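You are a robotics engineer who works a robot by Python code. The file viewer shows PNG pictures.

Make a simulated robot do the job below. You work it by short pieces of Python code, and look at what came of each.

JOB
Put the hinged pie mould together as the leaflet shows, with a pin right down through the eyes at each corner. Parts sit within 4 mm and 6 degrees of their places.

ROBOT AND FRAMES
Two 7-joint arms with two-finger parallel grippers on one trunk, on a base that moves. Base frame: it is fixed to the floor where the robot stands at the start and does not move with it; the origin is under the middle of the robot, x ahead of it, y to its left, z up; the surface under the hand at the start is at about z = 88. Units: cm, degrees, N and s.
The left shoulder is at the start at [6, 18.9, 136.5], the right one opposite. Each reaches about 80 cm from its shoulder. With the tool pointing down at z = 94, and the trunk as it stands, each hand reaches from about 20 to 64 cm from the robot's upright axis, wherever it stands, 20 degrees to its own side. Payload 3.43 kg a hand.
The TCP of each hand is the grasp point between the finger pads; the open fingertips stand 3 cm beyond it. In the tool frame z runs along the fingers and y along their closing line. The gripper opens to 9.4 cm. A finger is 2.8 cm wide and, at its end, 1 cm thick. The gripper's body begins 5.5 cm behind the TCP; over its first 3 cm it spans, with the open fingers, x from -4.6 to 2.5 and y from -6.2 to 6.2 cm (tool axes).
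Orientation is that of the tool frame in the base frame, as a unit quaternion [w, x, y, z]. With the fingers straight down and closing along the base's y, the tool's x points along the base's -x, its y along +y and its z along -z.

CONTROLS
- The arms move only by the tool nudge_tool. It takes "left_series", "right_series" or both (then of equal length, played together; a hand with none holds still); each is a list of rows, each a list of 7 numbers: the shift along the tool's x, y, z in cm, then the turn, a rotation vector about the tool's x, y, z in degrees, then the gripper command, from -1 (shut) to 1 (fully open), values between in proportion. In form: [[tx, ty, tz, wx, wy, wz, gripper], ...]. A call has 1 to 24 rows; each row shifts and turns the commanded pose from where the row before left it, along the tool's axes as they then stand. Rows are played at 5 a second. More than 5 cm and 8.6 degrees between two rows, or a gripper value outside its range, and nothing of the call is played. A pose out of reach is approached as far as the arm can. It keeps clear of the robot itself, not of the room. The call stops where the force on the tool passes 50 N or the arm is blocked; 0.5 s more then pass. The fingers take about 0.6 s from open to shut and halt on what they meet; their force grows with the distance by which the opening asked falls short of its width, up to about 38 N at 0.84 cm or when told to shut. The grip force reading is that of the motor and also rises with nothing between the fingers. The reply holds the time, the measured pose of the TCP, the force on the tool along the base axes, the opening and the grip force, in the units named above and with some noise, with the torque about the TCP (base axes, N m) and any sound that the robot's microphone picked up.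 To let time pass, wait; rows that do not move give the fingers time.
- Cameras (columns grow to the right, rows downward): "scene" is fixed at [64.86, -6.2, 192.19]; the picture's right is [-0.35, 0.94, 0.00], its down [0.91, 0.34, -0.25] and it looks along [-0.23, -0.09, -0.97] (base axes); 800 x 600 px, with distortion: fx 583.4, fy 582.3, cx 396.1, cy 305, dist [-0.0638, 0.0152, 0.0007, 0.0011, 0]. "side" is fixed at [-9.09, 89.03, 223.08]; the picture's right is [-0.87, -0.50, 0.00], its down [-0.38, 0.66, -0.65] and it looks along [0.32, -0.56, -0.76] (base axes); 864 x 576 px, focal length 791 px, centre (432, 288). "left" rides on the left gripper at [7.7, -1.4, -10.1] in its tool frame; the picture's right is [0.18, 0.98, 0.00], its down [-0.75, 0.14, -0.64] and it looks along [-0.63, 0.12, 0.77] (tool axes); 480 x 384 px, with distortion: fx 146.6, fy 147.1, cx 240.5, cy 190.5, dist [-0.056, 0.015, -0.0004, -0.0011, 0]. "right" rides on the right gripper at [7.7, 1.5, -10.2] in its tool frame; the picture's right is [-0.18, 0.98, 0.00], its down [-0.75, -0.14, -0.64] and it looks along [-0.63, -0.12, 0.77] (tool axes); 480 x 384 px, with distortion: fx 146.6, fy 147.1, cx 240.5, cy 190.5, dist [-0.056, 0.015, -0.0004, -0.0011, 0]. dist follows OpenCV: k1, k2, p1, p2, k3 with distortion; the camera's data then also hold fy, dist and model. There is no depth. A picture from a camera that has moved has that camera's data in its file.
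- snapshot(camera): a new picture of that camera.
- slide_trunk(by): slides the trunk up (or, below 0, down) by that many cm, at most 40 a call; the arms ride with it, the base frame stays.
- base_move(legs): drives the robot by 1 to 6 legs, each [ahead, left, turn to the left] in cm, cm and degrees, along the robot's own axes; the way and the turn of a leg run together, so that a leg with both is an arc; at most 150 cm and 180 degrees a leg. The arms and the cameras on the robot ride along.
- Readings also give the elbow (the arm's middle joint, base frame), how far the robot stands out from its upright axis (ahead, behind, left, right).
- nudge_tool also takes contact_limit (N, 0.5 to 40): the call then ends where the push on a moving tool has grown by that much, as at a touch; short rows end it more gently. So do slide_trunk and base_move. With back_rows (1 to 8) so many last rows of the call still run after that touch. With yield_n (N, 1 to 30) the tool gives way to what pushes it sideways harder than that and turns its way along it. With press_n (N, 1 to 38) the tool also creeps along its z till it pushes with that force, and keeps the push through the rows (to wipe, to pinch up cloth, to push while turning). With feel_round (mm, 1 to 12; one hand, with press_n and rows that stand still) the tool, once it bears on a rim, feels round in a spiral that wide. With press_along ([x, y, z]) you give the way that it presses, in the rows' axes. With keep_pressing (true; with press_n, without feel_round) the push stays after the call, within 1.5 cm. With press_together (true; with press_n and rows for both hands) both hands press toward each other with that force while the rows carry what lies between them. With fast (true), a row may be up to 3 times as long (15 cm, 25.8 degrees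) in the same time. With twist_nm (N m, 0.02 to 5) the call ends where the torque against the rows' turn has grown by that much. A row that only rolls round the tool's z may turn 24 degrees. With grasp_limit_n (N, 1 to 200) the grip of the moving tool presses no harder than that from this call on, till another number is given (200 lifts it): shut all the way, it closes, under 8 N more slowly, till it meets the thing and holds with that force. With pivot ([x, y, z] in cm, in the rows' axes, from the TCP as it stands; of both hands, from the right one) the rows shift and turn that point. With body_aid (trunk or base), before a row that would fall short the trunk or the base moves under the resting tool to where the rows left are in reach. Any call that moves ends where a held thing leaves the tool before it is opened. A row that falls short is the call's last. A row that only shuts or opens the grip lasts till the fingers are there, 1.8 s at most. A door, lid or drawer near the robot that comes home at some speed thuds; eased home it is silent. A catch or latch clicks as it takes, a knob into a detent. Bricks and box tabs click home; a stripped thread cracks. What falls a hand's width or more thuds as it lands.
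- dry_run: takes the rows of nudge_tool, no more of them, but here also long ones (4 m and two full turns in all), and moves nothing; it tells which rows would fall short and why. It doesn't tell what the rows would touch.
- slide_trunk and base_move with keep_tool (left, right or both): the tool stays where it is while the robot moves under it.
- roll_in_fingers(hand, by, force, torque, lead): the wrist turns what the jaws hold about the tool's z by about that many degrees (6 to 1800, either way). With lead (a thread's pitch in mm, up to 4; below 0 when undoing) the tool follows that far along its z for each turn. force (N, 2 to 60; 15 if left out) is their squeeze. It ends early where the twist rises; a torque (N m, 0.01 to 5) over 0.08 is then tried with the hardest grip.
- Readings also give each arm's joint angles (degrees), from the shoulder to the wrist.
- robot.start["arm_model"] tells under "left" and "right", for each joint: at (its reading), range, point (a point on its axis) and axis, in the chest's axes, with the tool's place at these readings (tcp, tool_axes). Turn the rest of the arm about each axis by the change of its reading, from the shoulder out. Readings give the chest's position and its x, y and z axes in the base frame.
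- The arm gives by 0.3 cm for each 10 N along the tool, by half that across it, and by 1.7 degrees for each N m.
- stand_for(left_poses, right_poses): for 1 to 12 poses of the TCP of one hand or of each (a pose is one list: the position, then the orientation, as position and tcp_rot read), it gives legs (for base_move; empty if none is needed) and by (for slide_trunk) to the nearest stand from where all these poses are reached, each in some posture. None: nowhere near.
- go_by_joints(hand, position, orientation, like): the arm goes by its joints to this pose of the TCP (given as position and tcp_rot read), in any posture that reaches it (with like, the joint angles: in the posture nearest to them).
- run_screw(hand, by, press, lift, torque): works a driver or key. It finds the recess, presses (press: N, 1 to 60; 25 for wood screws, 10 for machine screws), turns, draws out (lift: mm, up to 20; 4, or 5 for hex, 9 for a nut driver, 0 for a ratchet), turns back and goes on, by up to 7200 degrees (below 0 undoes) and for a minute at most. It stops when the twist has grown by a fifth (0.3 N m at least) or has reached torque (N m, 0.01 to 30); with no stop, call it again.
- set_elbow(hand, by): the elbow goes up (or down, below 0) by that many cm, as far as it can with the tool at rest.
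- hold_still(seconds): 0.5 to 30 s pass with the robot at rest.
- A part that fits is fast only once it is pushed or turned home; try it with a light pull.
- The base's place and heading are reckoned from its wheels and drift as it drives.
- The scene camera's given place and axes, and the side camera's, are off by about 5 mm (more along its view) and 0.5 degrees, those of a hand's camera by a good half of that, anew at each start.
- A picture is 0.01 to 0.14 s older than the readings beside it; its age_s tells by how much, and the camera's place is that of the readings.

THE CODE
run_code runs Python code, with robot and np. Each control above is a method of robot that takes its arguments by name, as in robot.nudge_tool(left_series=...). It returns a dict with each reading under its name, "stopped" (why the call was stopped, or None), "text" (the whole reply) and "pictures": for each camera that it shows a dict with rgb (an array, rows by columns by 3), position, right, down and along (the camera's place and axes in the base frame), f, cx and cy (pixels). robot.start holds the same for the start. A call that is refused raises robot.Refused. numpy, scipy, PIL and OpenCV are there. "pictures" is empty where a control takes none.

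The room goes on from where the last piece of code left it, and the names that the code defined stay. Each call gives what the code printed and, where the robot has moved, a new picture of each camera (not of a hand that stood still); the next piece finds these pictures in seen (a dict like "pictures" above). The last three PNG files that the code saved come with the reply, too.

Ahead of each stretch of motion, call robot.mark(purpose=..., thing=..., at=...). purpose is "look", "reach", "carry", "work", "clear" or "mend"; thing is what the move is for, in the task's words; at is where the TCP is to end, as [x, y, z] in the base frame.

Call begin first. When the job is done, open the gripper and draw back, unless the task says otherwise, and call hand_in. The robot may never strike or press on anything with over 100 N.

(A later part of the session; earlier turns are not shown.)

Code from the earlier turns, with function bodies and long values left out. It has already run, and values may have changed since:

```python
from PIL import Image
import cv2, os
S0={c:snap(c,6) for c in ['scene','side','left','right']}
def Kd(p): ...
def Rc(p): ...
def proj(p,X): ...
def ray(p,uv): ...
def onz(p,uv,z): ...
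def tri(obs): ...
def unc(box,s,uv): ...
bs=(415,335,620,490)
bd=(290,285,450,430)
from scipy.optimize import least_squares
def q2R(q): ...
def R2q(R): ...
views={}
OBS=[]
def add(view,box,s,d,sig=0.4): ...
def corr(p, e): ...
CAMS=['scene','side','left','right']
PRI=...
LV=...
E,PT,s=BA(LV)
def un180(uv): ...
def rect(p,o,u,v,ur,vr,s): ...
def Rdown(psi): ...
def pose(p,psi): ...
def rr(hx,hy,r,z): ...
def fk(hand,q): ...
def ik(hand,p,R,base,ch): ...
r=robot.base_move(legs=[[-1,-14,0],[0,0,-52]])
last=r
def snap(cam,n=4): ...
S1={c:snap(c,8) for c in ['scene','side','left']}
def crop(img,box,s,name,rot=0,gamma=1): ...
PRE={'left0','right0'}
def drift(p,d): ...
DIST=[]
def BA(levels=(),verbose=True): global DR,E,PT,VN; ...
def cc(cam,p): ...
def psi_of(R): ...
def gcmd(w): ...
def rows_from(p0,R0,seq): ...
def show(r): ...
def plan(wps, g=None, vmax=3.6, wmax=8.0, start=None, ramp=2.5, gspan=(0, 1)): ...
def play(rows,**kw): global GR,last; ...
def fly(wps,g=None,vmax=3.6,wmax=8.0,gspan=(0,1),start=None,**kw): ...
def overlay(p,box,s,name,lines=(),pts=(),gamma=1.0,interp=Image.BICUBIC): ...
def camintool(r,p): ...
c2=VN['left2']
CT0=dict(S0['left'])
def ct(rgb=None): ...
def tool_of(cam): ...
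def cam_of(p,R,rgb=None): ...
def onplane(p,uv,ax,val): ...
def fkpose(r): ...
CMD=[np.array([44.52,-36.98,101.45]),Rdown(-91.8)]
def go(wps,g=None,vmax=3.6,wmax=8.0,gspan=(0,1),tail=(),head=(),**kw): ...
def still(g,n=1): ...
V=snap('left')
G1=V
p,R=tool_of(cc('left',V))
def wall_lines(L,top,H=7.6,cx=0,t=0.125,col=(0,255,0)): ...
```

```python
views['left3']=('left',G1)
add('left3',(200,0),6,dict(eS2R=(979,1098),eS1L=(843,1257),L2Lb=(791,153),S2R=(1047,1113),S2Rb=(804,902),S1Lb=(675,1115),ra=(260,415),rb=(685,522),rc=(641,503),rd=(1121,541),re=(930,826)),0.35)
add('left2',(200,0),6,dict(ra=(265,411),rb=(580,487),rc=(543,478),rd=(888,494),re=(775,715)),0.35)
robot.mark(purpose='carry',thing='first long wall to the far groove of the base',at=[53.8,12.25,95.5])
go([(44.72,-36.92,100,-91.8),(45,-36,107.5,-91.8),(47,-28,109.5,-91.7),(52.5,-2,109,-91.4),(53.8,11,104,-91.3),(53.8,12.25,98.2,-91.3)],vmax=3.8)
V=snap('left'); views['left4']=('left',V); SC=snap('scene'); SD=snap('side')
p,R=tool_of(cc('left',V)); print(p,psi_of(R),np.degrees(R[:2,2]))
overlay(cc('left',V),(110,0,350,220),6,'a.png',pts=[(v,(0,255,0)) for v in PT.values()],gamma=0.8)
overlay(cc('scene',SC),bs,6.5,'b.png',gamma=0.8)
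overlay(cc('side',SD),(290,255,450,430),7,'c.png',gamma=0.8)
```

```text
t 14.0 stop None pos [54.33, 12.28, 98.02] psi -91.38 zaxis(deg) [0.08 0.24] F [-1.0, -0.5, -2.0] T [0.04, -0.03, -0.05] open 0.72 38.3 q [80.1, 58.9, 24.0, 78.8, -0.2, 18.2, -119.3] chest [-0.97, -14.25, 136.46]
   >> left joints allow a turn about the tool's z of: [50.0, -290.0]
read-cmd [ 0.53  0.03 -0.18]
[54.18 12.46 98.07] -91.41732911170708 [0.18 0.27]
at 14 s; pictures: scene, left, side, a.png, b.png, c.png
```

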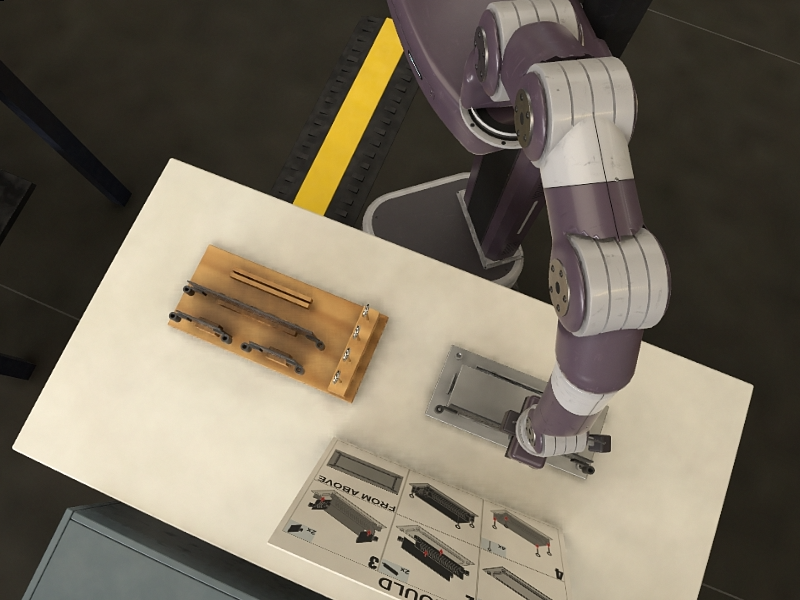

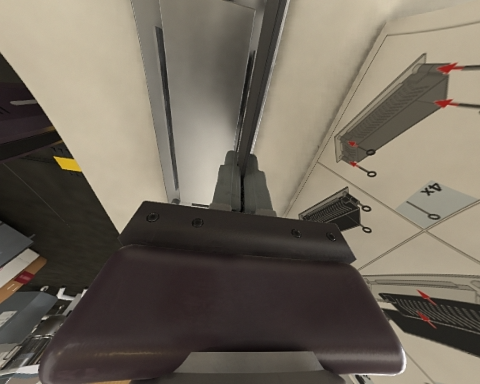

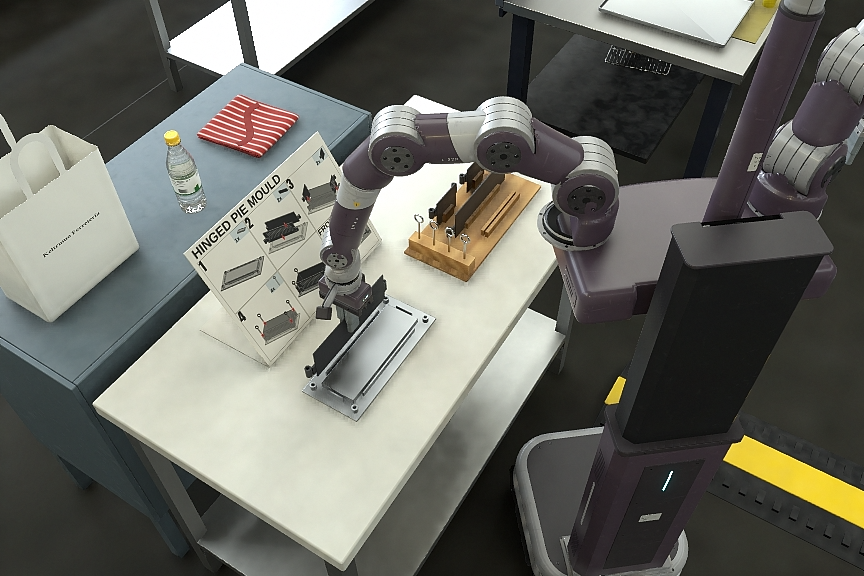

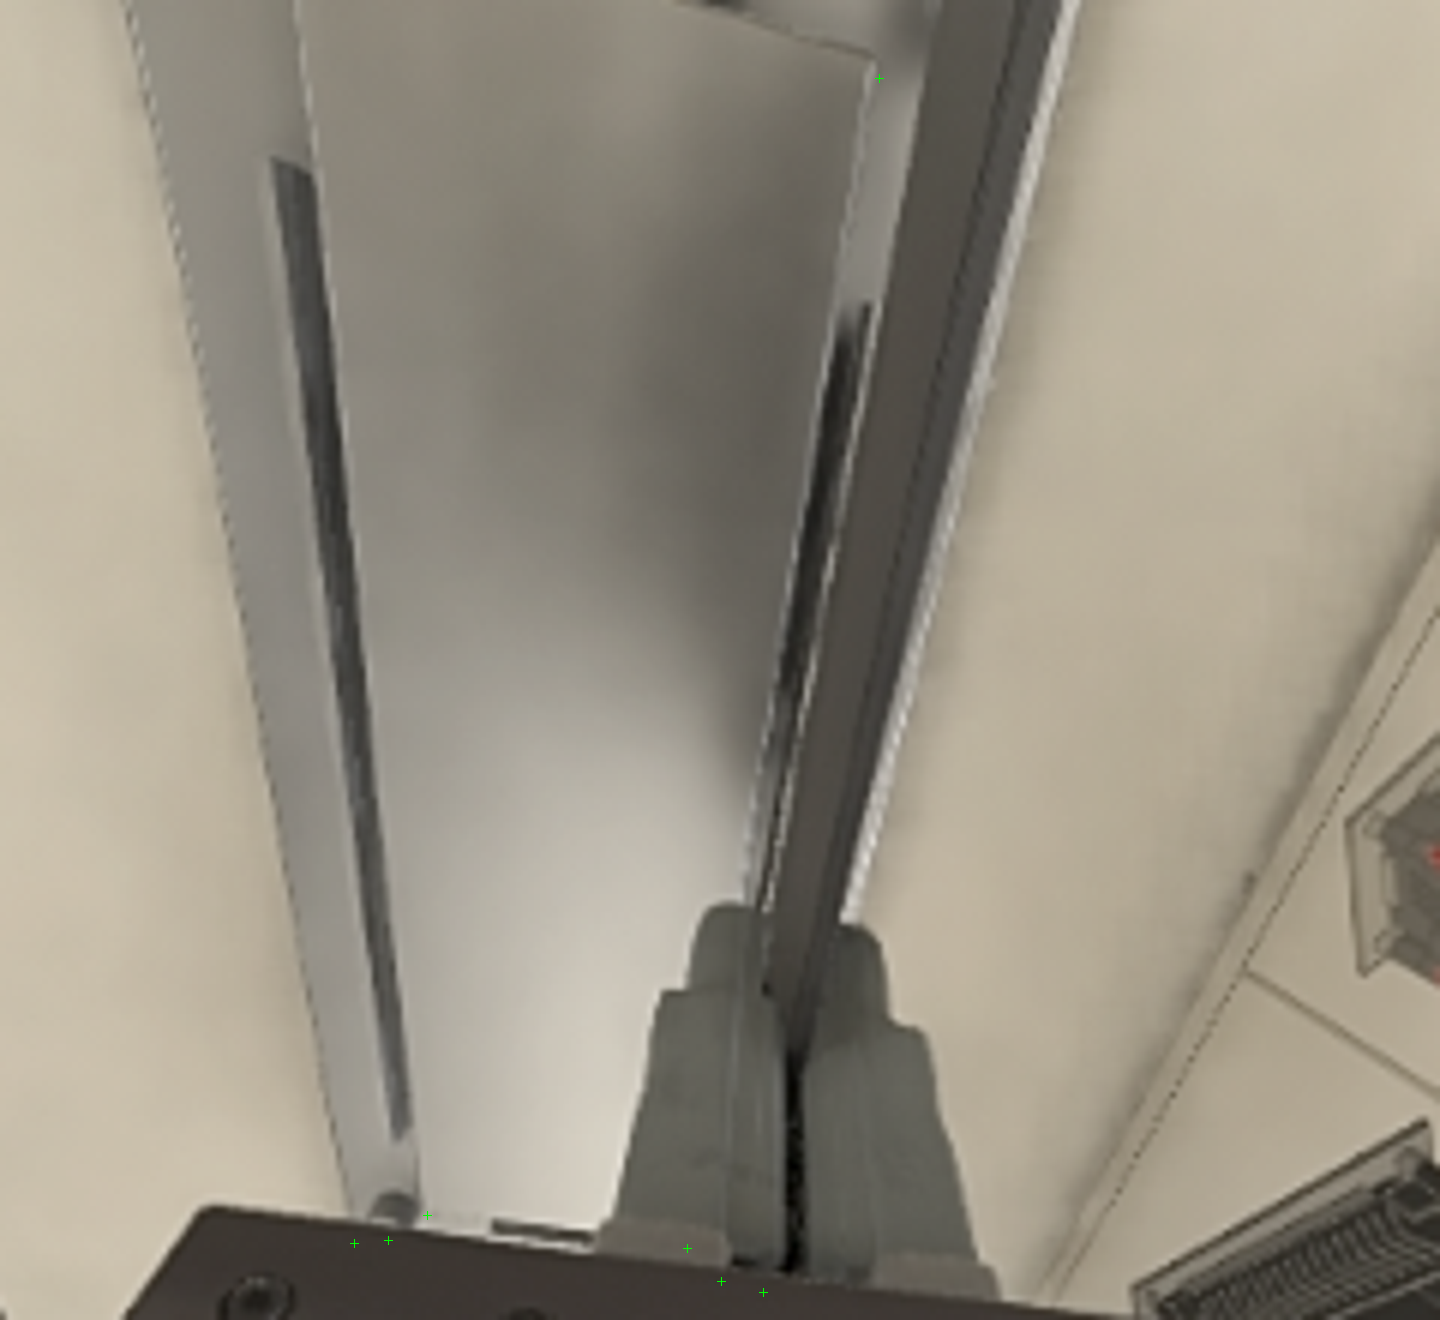

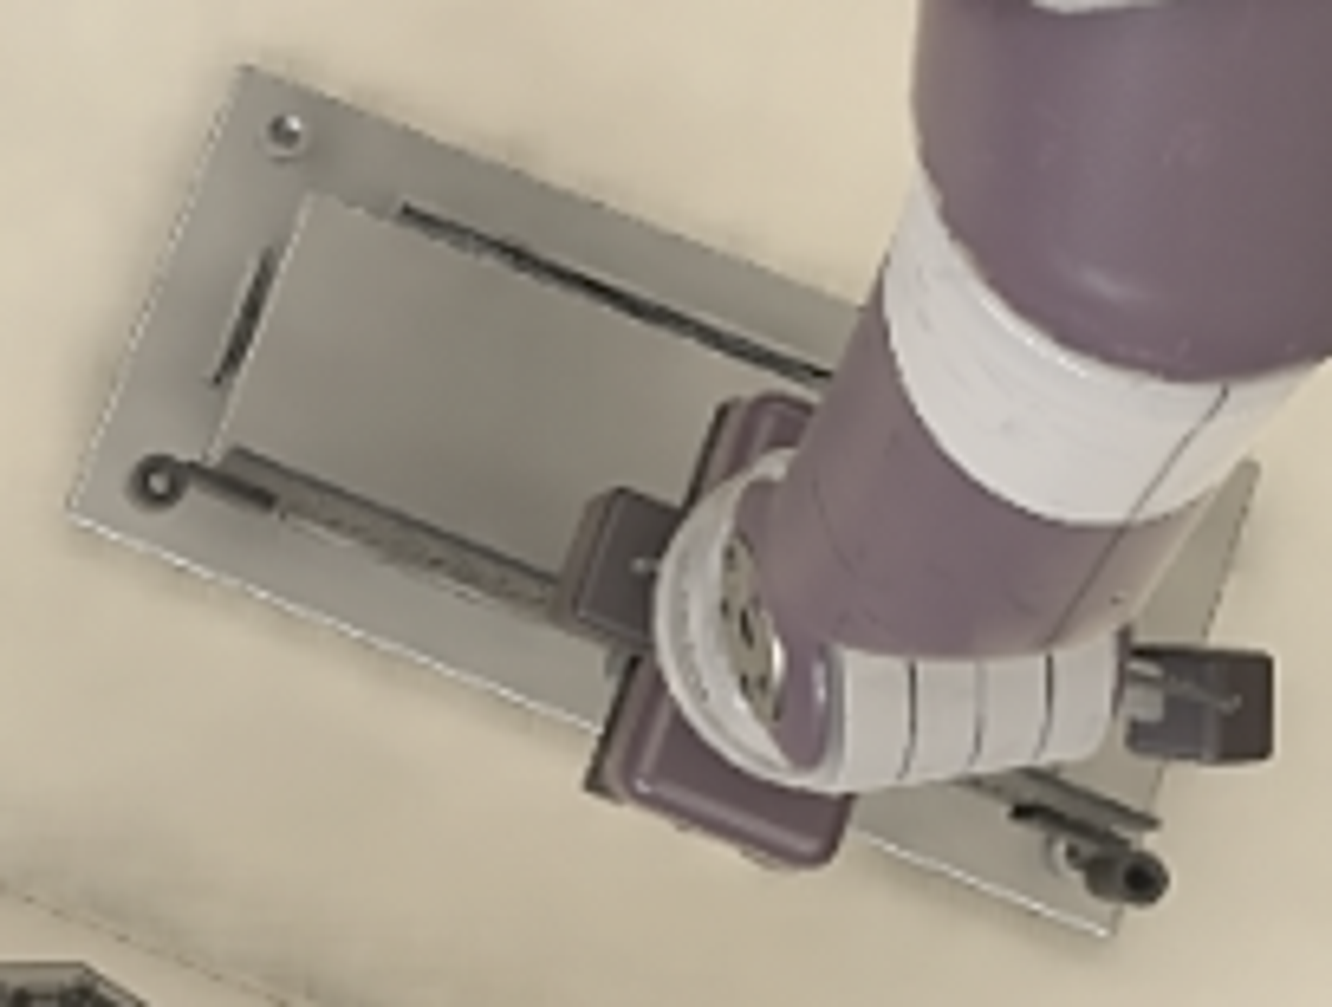

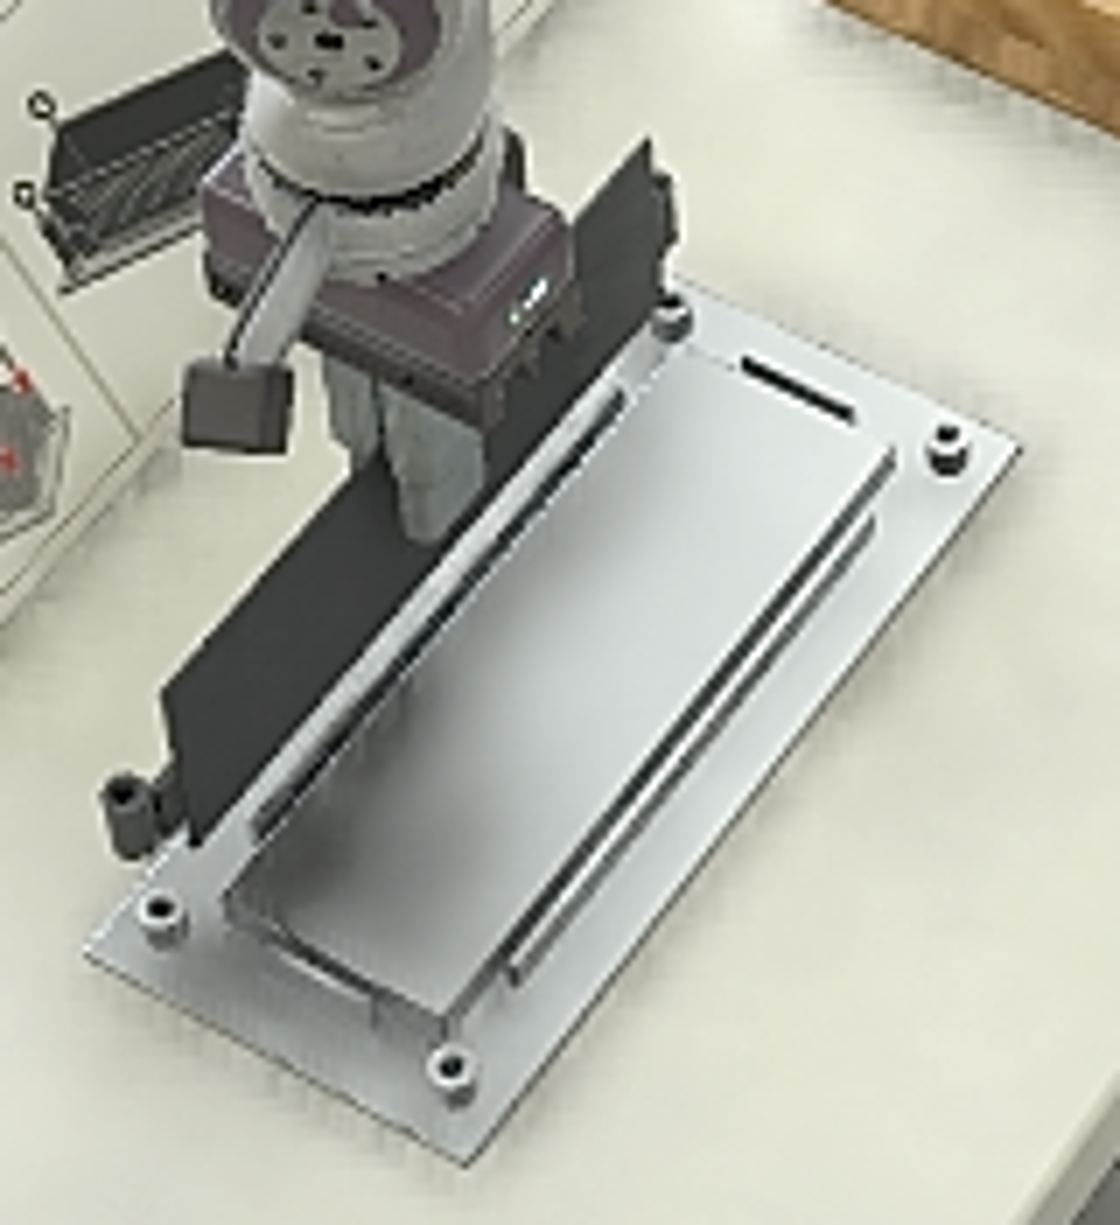

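```python
PN=['cx','cy','yaw','zr','zc','zs','zg','ra','rb','ca','cb','sa','sb','gw','gl','gs']
PP=dict(zip(PN,[49.65,12.3,-1.3,89.7,88.55,89.73,89.7,3.87,11.9,6.7,14.9,5.1,13.12,0.55,9.5,1.9]))
def plate_pt(a,b,z,P=None):
    P=P or PP; c,s=np.cos(np.radians(P['yaw'])),np.sin(np.radians(P['yaw']))
    return np.array([P['cx']+c*a-s*b,P['cy']+s*a+c*b,z])
def to_plate(X):
    c,s=np.cos(np.radians(PP['yaw'])),np.sin(np.radians(PP['yaw'])); d=np.array(X[:2])-[PP['cx'],PP['cy']]
    return np.array([c*d[0]+s*d[1],-s*d[0]+c*d[1],X[2]])
def plate_pts(P):
    o={}
    for n,(i,j) in dict(NR=(-1,-1),NL=(-1,1),FL=(1,1),FR=(1,-1)).items():
        o['r'+n]=plate_pt(i*P['ra'],j*P['rb'],P['zr'],P); o['c'+n]=plate_pt(i*P['ca'],j*P['cb'],P['zc'],P); o['s'+n]=plate_pt(i*P['sa'],j*P['sb'],P['zs'],P)
        o['g'+n]=plate_pt(i*(P['ra']+P['gw']),j*P['gl'],P['zg'],P); o['j'+n]=plate_pt(i*P['gs'],j*(P['rb']+P['gw']),P['zg'],P)
    return o
LOBS=[]
def addl(view,box,s,d,sig=0.35):
    for k,uvs in d.items():
        for uv in uvs: LOBS.append((view,tuple(k.split('_')),unc(box,s,uv),sig))
FING=[(unc((180,110),8,(338,320)),unc((180,110),8,(652,372))),(unc((170,85),9,(192,540)),unc((170,85),9,(1068,688)))]
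def camray(p,uv): return Rc(p)@ray(p,uv)
def lres(c,R,A,B,v):
    n=R@np.cross(A-c['position'],B-c['position']); return (n@v)/v[2]/np.hypot(n[0],n[1])*c['f']
def BA2(verbose=True):
    global E,PT,DR,VN,PP
    from collections import Counter
    cnt=Counter(o[1] for o in OBS); pl=list(plate_pts(PP))
    levels=[g for g in LV if g[0] not in pl]; inl={n for g in levels for n in g}
    names=[n for n in cnt if (cnt[n]>=2 or n in inl) and n not in pl]
    X0=[PT[n] if n in PT else tri([(views[v][1],uv) for v,k,uv,s in OBS if k==n])[0] for n in names]
    idx={n:i for i,n in enumerate(names+pl)}
    hv=[v for v in views if views[v][0] in('left','right')]; n0=27+6*len(hv); n1=n0+len(PN)
    def cam(v,x):
        c,p=views[v]; i=CAMS.index(c); e=x[6*i:6*i+6]
        if v in hv: j=27+6*hv.index(v); e=e+x[j:j+6]
        q=corr(p,e)
        if c in('scene','side') or v in PRE: q=drift(q,x[24:27])
        return q
    G={}
    for v in views:
        ob=[o for o in OBS if o[0]==v and o[1] in idx]
        G[v]=([idx[o[1]] for o in ob],np.array([o[2] for o in ob]),np.array([o[3] for o in ob])[:,None],[(idx[o[1][0]],idx[o[1][1]],camray(views[v][1],o[2]),o[3]) for o in LOBS if o[0]==v])
    fr=[[camray(CT0,u) for u in f] for f in FING]
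    def allX(x): return np.r_[x[n1:].reshape(-1,3),list(plate_pts(dict(zip(PN,x[n0:n1]))).values())]
    def res(x):
        X=allX(x); P=dict(zip(PN,x[n0:n1]))
        r=[x[6*i:6*i+6]/PRI[c] for i,c in enumerate(CAMS)]+[x[24:27]/[.3,.3,.5],(x[27:n0].reshape(-1,6)/[.1,.1,.1,.1,.1,.1]).ravel(),[(P['sa']-P['ra']-P['sb']+P['rb'])/.01,(P['ca']-P['ra']-P['cb']+P['rb'])/.1]]
        q=corr(CT0,x[12:18]); Q=Rc(q)
        for f in fr:
            r.append([np.mean([q['position'][1]+(Q.T@v)[1]*(3-q['position'][2])/(Q.T@v)[2] for v in f])/.025])
        for v,(ii,uv,sg,ll) in G.items():
            c=cam(v,x)
            if ii: r.append(((proj(c,X[ii])-uv)/sg).ravel())
            if ll: R=Rc(c); r.append([lres(c,R,X[a],X[b],w)/s for a,b,w,s in ll])
        for g in levels:
            z=X[[idx[n] for n in g if n in idx],2]; r.append((z-z.mean())/0.02)
        for g in DIST:
            d=np.array([np.linalg.norm(X[idx[a]]-X[idx[b]]) for a,b in g]); r.append((d-d.mean())/0.01)
        return np.concatenate(r)
    x0=np.r_[np.concatenate([E[c] for c in CAMS]),DR,np.zeros(n0-27),[PP[k] for k in PN],np.ravel(X0)]
    s=least_squares(res,x0,loss='soft_l1',f_scale=1.5,max_nfev=15)
    E={c:s.x[6*i:6*i+6] for i,c in enumerate(CAMS)}; DR=s.x[24:27]; PT=dict(zip(names+pl,allX(s.x))); PP=dict(zip(PN,map(float,s.x[n0:n1])))
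    VN={v:cam(v,s.x) for v in views}
    print(E,'drift',DR,'cost',s.cost,len(s.fun)); print({v:s.x[27+6*j:33+6*j] for j,v in enumerate(hv)}); print({k:round(v,3) for k,v in PP.items()})
    for v,k,uv,sg in OBS:
        if k in PT:
            e=proj(VN[v],PT[k])[0]-uv
            if np.linalg.norm(e)>0.9: print('big',v,k,e)
b4=(110,0,350,220)
add('left4',b4,6,dict(rFL=(873,58),gNL=(271,157),gNR=(393,1140),gFL=(871,301),jNR=(492,1233)))
addl('left4',b4,6,dict(cNR_cNL=[(127,10),(205,400),(290,900),(346,1200)],rNR_rNL=[(300,30),(331,350),(370,720),(407,1080)],rFR_rFL=[(843,250),(803,520),(752,850)],rNL_rFL=[(700,4),(800,35)]))
add('scene0',bs,6.5,dict(gNL=(1063,463),gNR=(403,201),gFL=(958,775),gFR=(288,512),jFR=(214,381),jNL=(1139,593),jFL=(1093,738)),0.5)
add('side0',bd,8,dict(gFL=(287,700),gFR=(713,203),jNR=(977,228),jFR=(848,166)),0.5)
add('left0',(170,85),9,dict(gFL=(948,724),gFR=(306,601),jNR=(195,326),jFR=(192,490),jNL=(1141,532),jFL=(1079,667)),0.5)
import time;t0=time.time();BA2();print(time.time()-t0)
def circ(c,r,n=24): return [np.array(c)+[r*np.cos(a),r*np.sin(a),0] for a in np.linspace(0,2*np.pi,n)]
def plate_lines(col=(0,255,0)):
    T=plate_pts(PP);L=[([T[k+n] for n in ['NR','NL','FL','FR','NR']],col) for k in 'rc']
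    L+=[([T[a],T[b]],col) for a,b in [('gNR','gNL'),('gFR','gFL'),('jNR','jFR'),('jNL','jFL')]]
    return L+[(circ(T['s'+n],0.7),col) for n in ['NR','NL','FL','FR']]
for v in ('left2','left3','left4'):
    p,R=tool_of(VN[v]); print(v,p,psi_of(R),np.degrees(R[:2,2]),to_plate(p))
p,R=tool_of(VN['left3']); print('eyes in tool',[R.T@(PT[k]-p) for k in ('eL1L','eL1R','L1L','L1R')])
overlay(VN['left4'],b4,6,'a.png',plate_lines(),gamma=0.8)
sc,sd=cc('scene',SC),cc('side',SD)
for n,a,b in [('eyeL',(1141,879),(124,792)),('topL',(1159,822),(165,690)),('topR',(233,449),(648,137))]:
    X,e=tri([(sc,unc(bs,6.5,a)),(sd,unc((290,255),7,b))]);print(n,to_plate(X),e)
print('eyeR',to_plate(onz(sc,unc(bs,6.5,(159,479)),94.9)))
```

```text
{'scene': array([ 0.21, -0.38,  0.12, -0.07,  0.34, -0.23]), 'side': array([ 0.21, -0.06,  0.18, -0.06, -0.05,  0.14]), 'left': array([ 0.12,  0.14,  0.13, -0.11,  0.07,  0.12]), 'right': array([ 0.1 , -0.04,  0.01,  0.05,  0.09,  0.14])} drift [-0.15  0.16  0.36] cost 108.83257555808194 512
{'left0': array([-0.  ,  0.02, -0.02, -0.  ,  0.01,  0.01]), 'right0': array([ 0.02, -0.01,  0.  ,  0.01,  0.01,  0.02]), 'left1': array([-0.01, -0.05, -0.05,  0.01,  0.07, -0.03]), 'left2': array([-0.  , -0.1 , -0.01, -0.01, -0.03, -0.02]), 'left3': array([-0.11,  0.07,  0.06,  0.03, -0.03,  0.01]), 'left4': array([-0.01,  0.06,  0.03, -0.03, -0.05,  0.04])}
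{'cx': 49.593, 'cy': 12.407, 'yaw': -1.229, 'zr': 89.739, 'zc': 88.527, 'zs': 89.737, 'zg': 89.658, 'ra': 3.886, 'rb': 11.911, 'ca': 6.71, 'cb': 14.871, 'sa': 5.102, 'sb': 13.127, 'gw': 0.62, 'gl': 9.47, 'gs': 2.02}
big side0 S2L [-0.52 -0.75]
big left0 L2L [-0.91 -0.75]
big left2 S2Rb [1.17 0.76]
big left1 L2Lb [0.92 0.05]
big left3 S2Rb [-1.58 -2.53]
big left3 S1Lb [-1.74 -2.28]
big scene0 gFL [-0.32  0.97]
big left0 jNR [0.2  0.88]
big left0 jNL [-0.32  1.02]
2.5978143215179443
left2 [ 44.51 -36.9  101.41] -91.73255130273151 [-0.   -0.01] [ -4.02 -49.4  101.41]
left3 [ 44.79 -36.73  95.43] -91.72653184896612 [-0.34  0.06] [ -3.75 -49.23  95.43]
left4 [54.18 12.39 98.09] -91.47990491333178 [0.17 0.24] [ 4.59  0.08 98.09]
eyes in tool [array([12.96,  0.81,  3.18]), array([-13.29,   0.88,   3.15]), array([11.77,  0.02, -0.87]), array([-12.03,  -0.08,  -0.89])]
eyeL [ 5.6  13.12 95.1 ] [array([-0. , -0.1]), array([-0.1,  0. ])]
topL [ 4.57 11.82 99.18] [array([-0. , -0.1]), array([-0.1,  0. ])]
topR [  4.52 -11.96  98.98] [array([0. , 0.1]), array([ 0.1, -0. ])]
eyeR [  5.45 -13.2   94.9 ]
at 14 s; pictures: a.png
```

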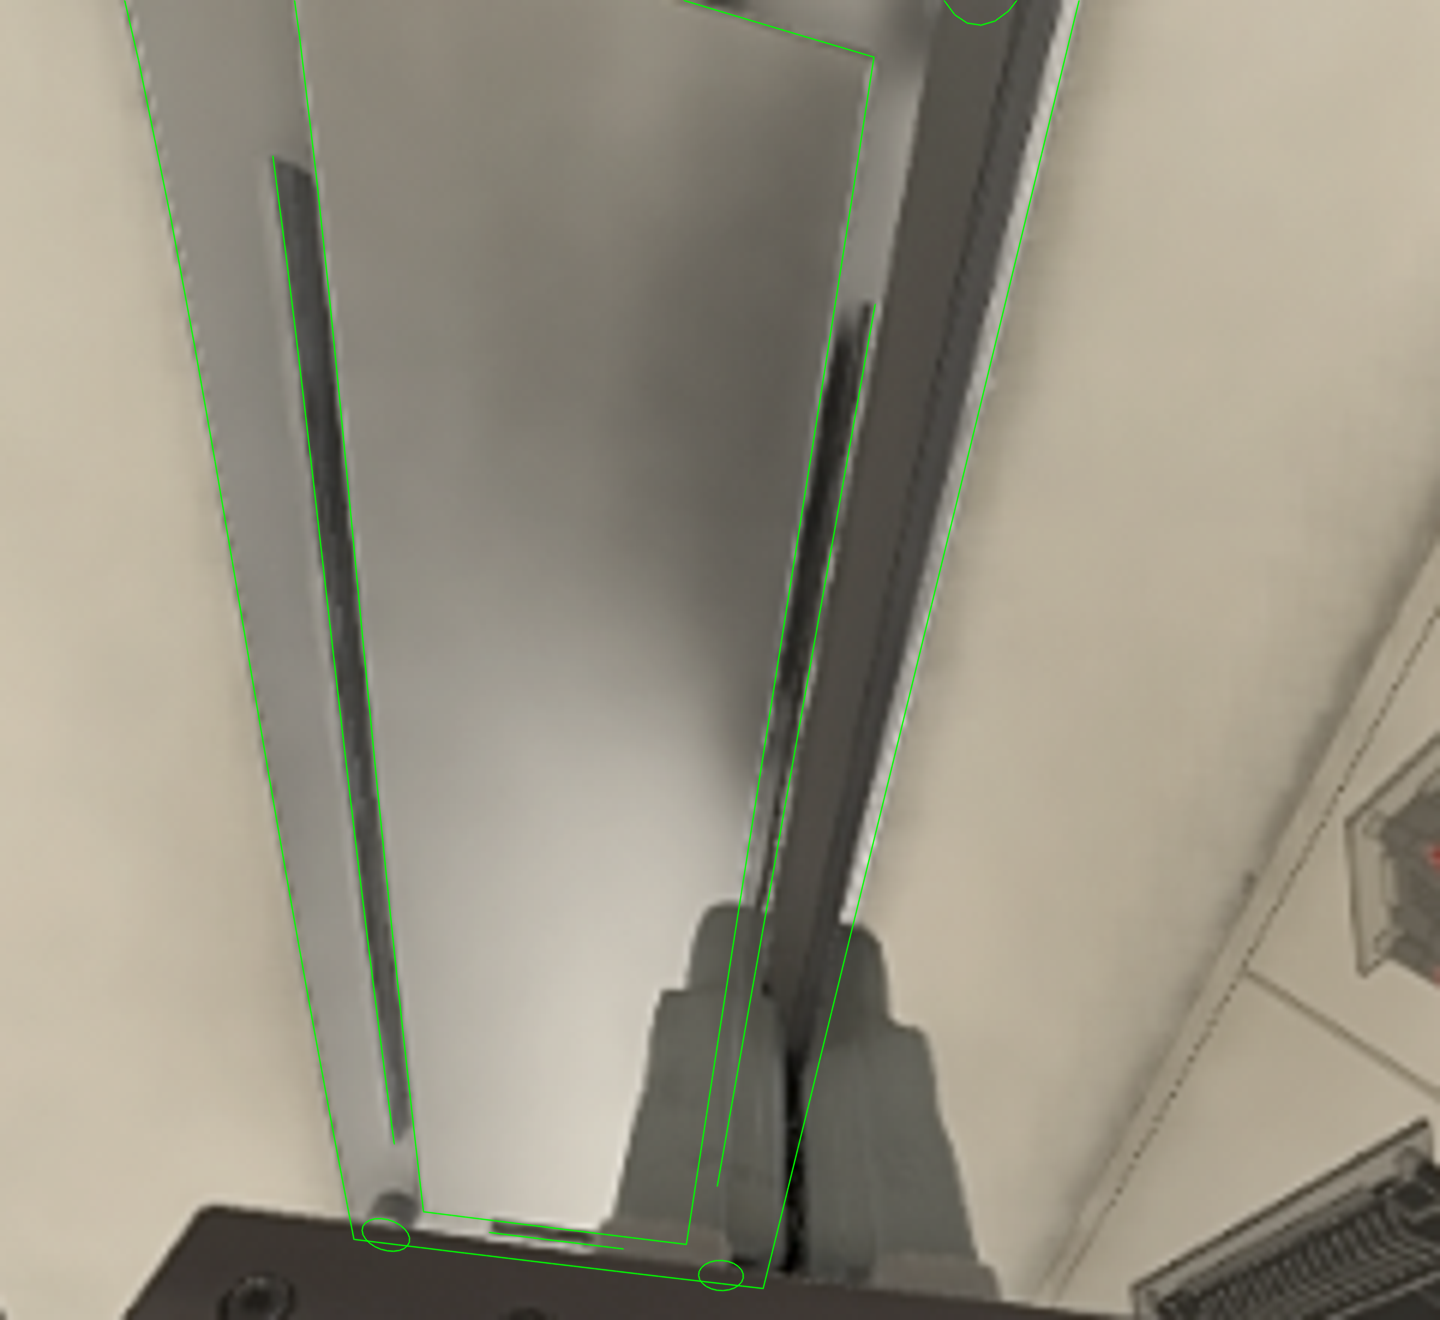

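```python
OBS[:]=[o for o in OBS if (o[0],o[1]) not in {('left3','S2Rb'),('left3','S1Lb')}]
CMD[:]=tool_of(VN['left4'])
def pw(a,b,z,psi): return tuple(plate_pt(a,b,z))+(psi+PP['yaw'],)
go([pw(4.17,0.14,97.3,-90),pw(4.17,0.14,95.3,-90)],vmax=0.33,contact_limit=4)
V=snap('left'); SC=snap('scene'); SD=snap('side')
overlay(cam_of(*CMD,V['rgb']),b4,6,'a.png',plate_lines(),gamma=0.8)
def eye_lines(z,cs=('NR','NL','FL','FR'),col=(0,255,255)): return [(circ(list(plate_pts(PP)['s'+n][:2])+[z],0.7),col) for n in cs]
overlay(cc('scene',SC),bs,6.5,'b.png',eye_lines(92.26),gamma=0.8)
overlay(cc('side',SD),(290,255,450,430),7,'c.png',eye_lines(92.26),gamma=0.8)
```

```text
t 16.6 stop None pos [53.72, 12.44, 95.29] psi -91.13 zaxis(deg) [0. 0.] F [0.4, 1.2, -2.5] T [0.0, -0.04, -0.06] open 0.72 38.2 q [80.6, 63.0, 24.4, 76.1, 0.6, 16.4, -120.4] chest [-0.97, -14.25, 136.46]
   >> left joints allow a turn about the tool's z of: [50.0, -290.0]
read-cmd [-0.05 -0.02 -0.01]
at 17 s; pictures: scene, left, side, a.png, b.png, c.png
```

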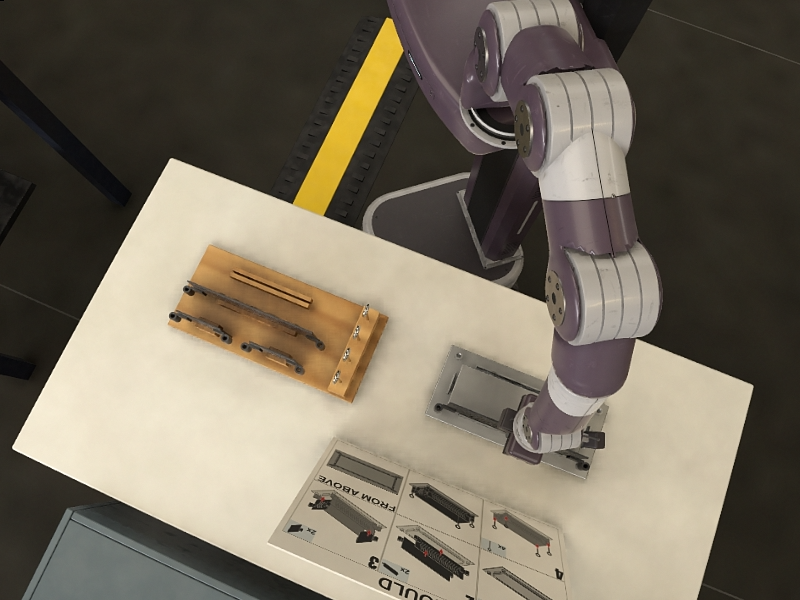

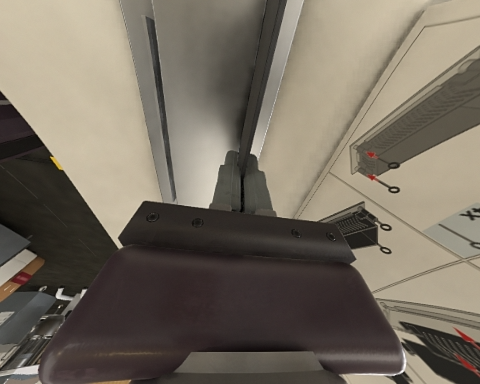

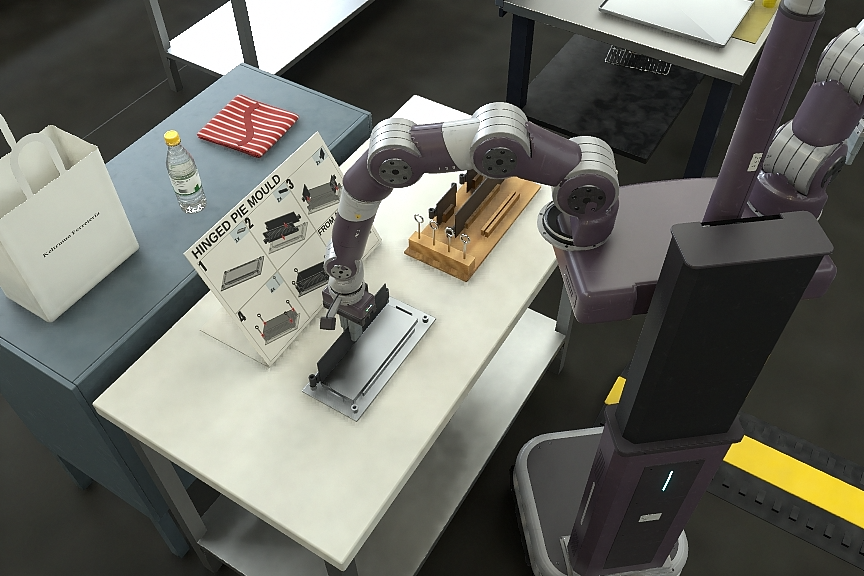

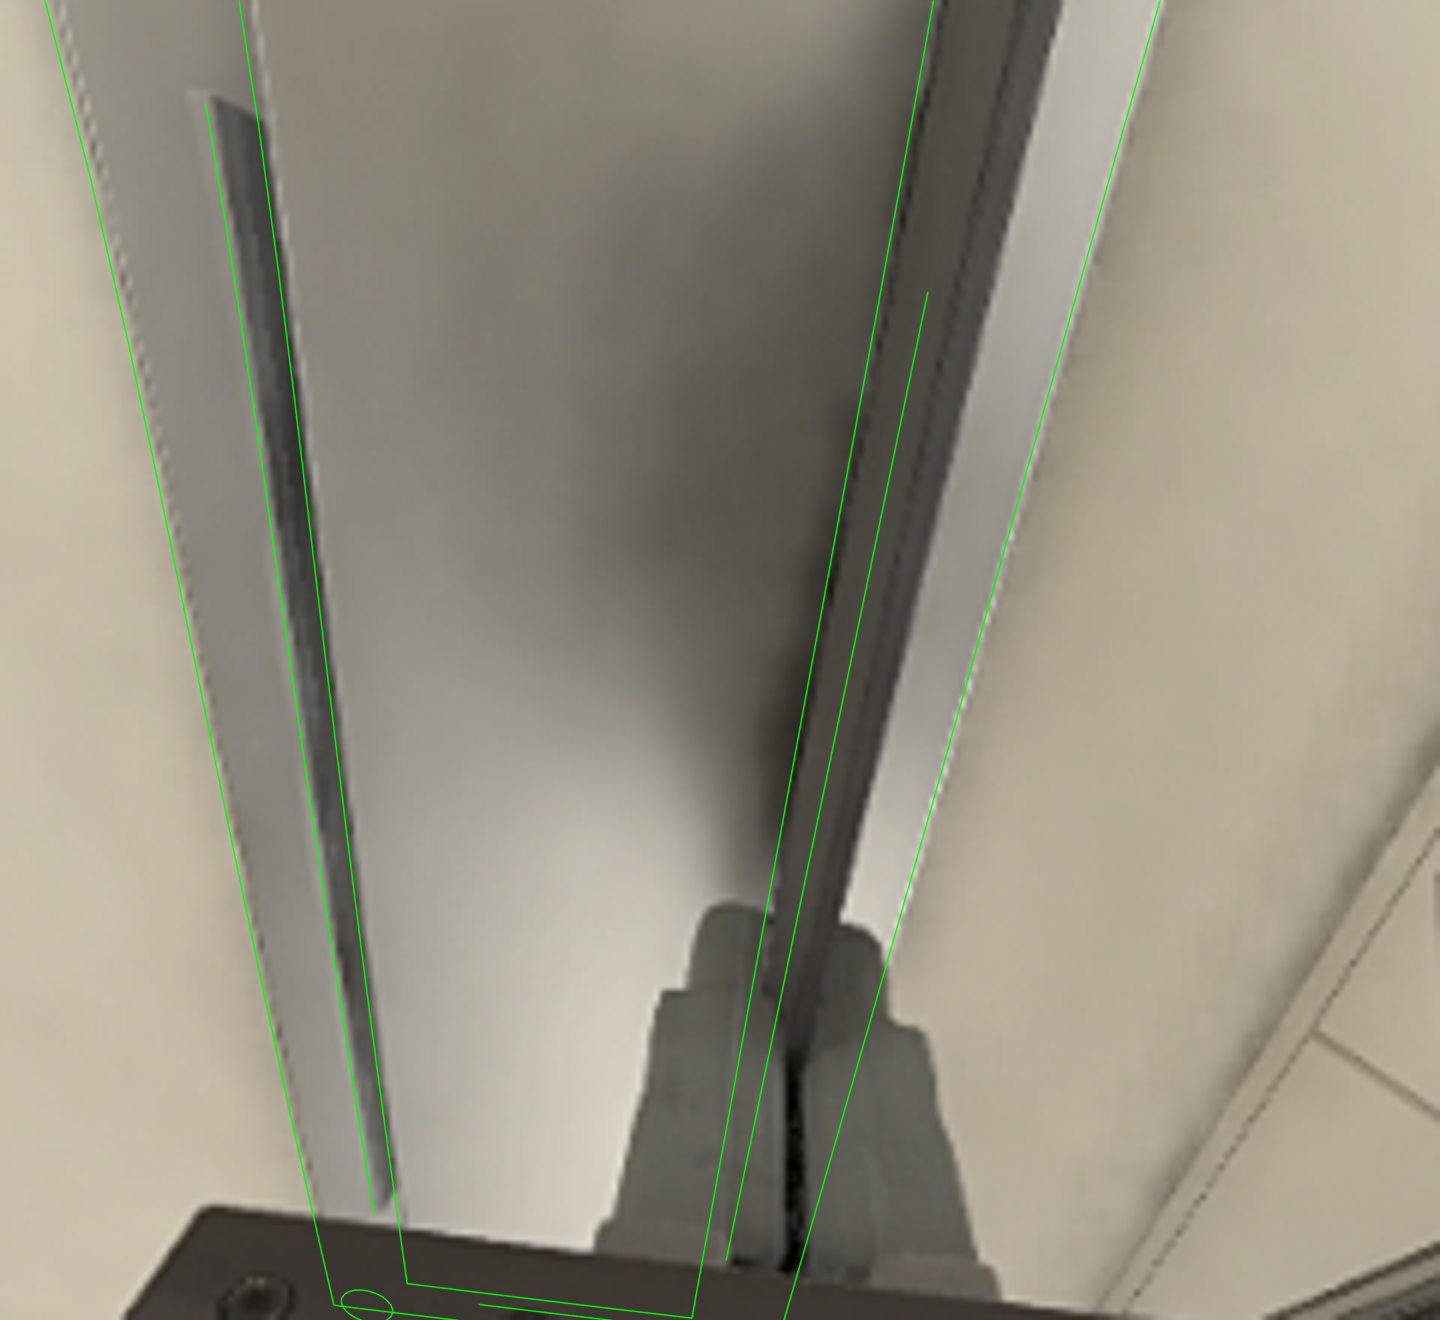

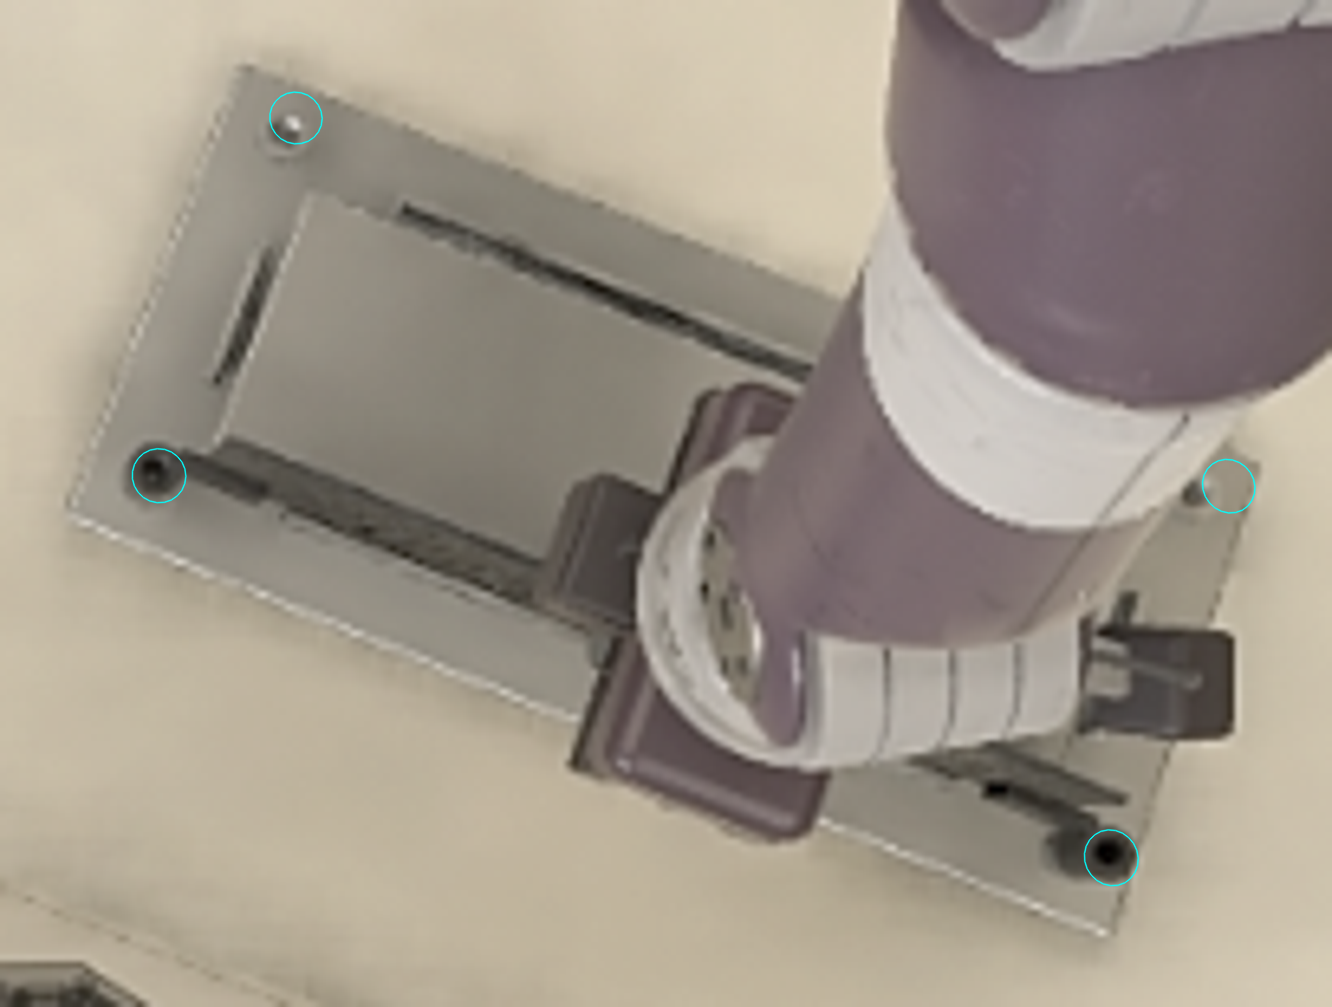

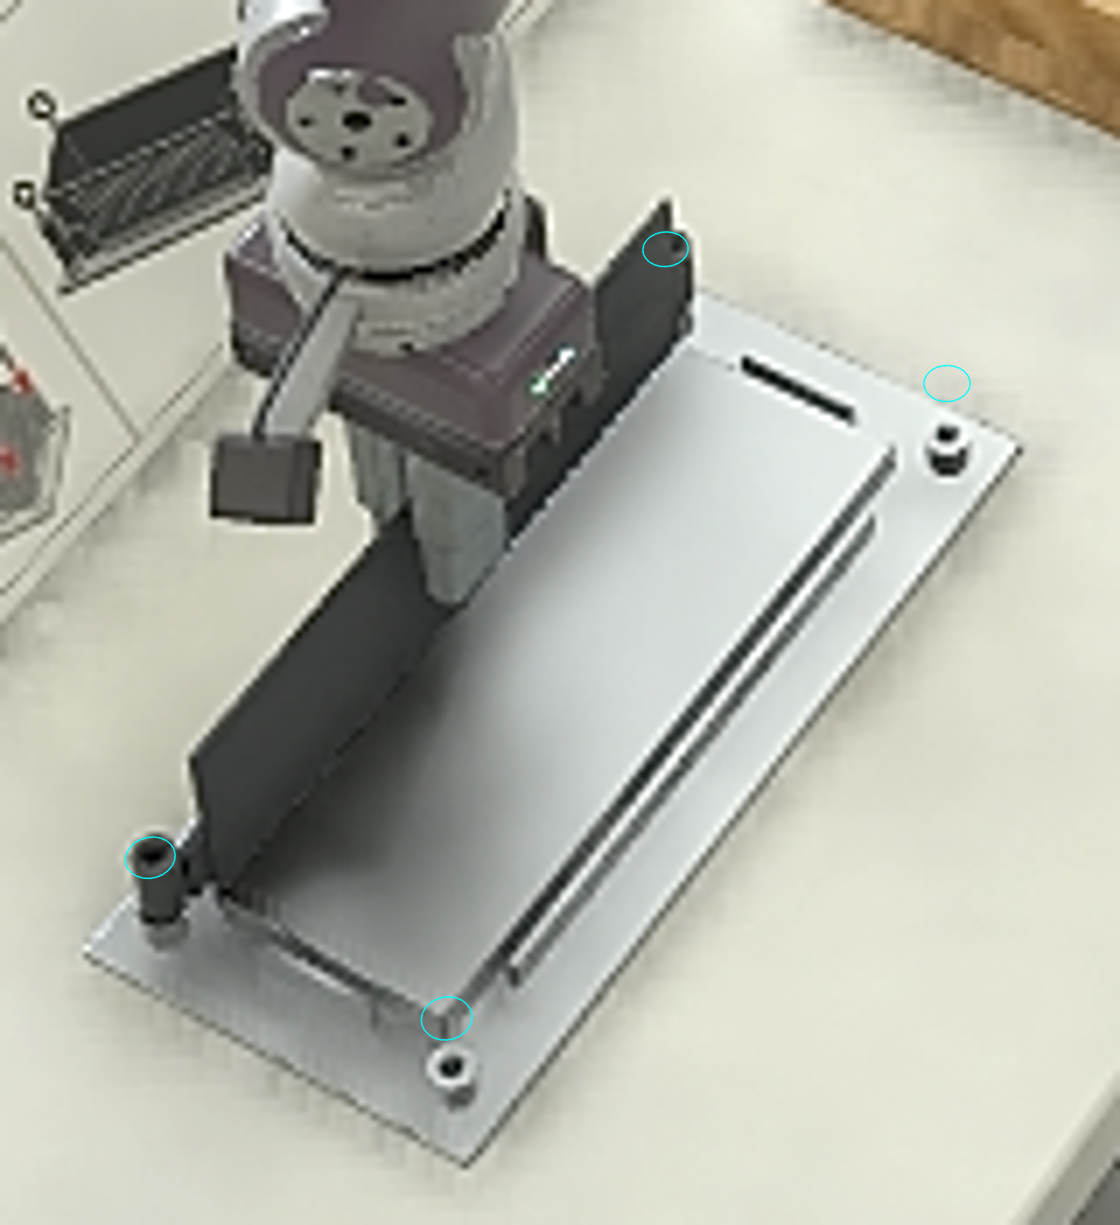

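```python
def pnp(V,box,s,pts={},lines={},prior=None,ps=(.12,.12,.1,.12,.12,.12),extra={}):
    c0=cc('left',V) if prior is None else cam_of(*prior,V['rgb'])
    T=dict(PT);T.update(extra)
    po=[(T[k],unc(box,s,u)) for k,u in pts.items()]
    lo=[(T[k.split('_')[0]],T[k.split('_')[1]],camray(V,unc(box,s,u))) for k,us in lines.items() for u in us]
    def res(e):
        c=corr(c0,e);R=Rc(c)
        return np.concatenate([e/ps]+[(proj(c,X)[0]-u)/.35 for X,u in po]+[[lres(c,R,A,B,v)/.35] for A,B,v in lo])
    so=least_squares(res,np.zeros(6),loss='soft_l1',f_scale=1.5); c=corr(c0,so.x)
    p,R=tool_of(c); print('pnp e',so.x,'res px',so.fun[6:]*.35); print('tool',p,'plate',to_plate(p),'psi %.2f rel %.2f'%(psi_of(R),psi_of(R)-PP['yaw']),'tilt',np.degrees(R[:2,2]))
    return c
c5=pnp(V,b4,6,dict(gNL=(210,93),gNR=(376,1207)),dict(cNR_cNL=[(57,10),(160,440),(250,880),(315,1200)],rNR_rNL=[(253,20),(312,480),(360,900)],rFR_rFL=[(935,10),(890,260),(826,590)],cFR_cFL=[(1162,10),(1040,440),(925,830)]))
sc,sd=cc('scene',SC),cc('side',SD)
def topview(p,a,b,z,name=None,h=1.6,s=110,gamma=0.7,rs=(0.3,0.7)):
    u=plate_pt(0,1,0)-plate_pt(0,0,0); v=plate_pt(1,0,0)-plate_pt(0,0,0)
    U,W=np.meshgrid(np.arange(-h*s,h*s+1)/s,np.arange(-h*s,h*s+1)/s)
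    X=plate_pt(a,b,z)+U[...,None]*u+W[...,None]*v
    uv=proj(p,X.reshape(-1,3)).reshape(U.shape+(2,)).astype(np.float32)
    im=cv2.remap((255*(p['rgb']/255.)**gamma).astype(np.uint8),uv[...,0],uv[...,1],cv2.INTER_CUBIC)
    c=int(h*s)
    for r_ in rs: cv2.circle(im,(c,c),int(r_*s),(0,255,0),1,cv2.LINE_AA)
    cv2.drawMarker(im,(c,c),(0,255,0),cv2.MARKER_CROSS,8,1)
    if name: Image.fromarray(im).save(name)
    return im
sa,sb=PP['sa'],PP['sb']; s1=cc('scene',S1['scene'])
Image.fromarray(np.vstack([np.hstack([topview(s1,i*sa,j*sb,89.74) for i in(1,-1) for j in(-1,1)]),np.hstack([topview(sc,sa,j*sb,92.2) for j in(-1,1)]+[topview(cc('side',S1['side']),sa,sb,89.74),topview(sd,sa,sb,92.2)])])).save('a.png')
```

```text
pnp e [-0.03  0.04 -0.09 -0.05 -0.12 -0.05] res px [ 0.54 -0.11  0.25  0.1  -0.16  0.53  0.71  0.13  0.14  0.07 -0.11 -0.25 -0.07 -0.43  0.37  0.47 -0.14]
tool [53.69 12.35 95.44] plate [ 4.1   0.03 95.44] psi -91.20 rel -89.97 tilt [ 0.07 -0.1 ]
at 17 s; pictures: a.png
```

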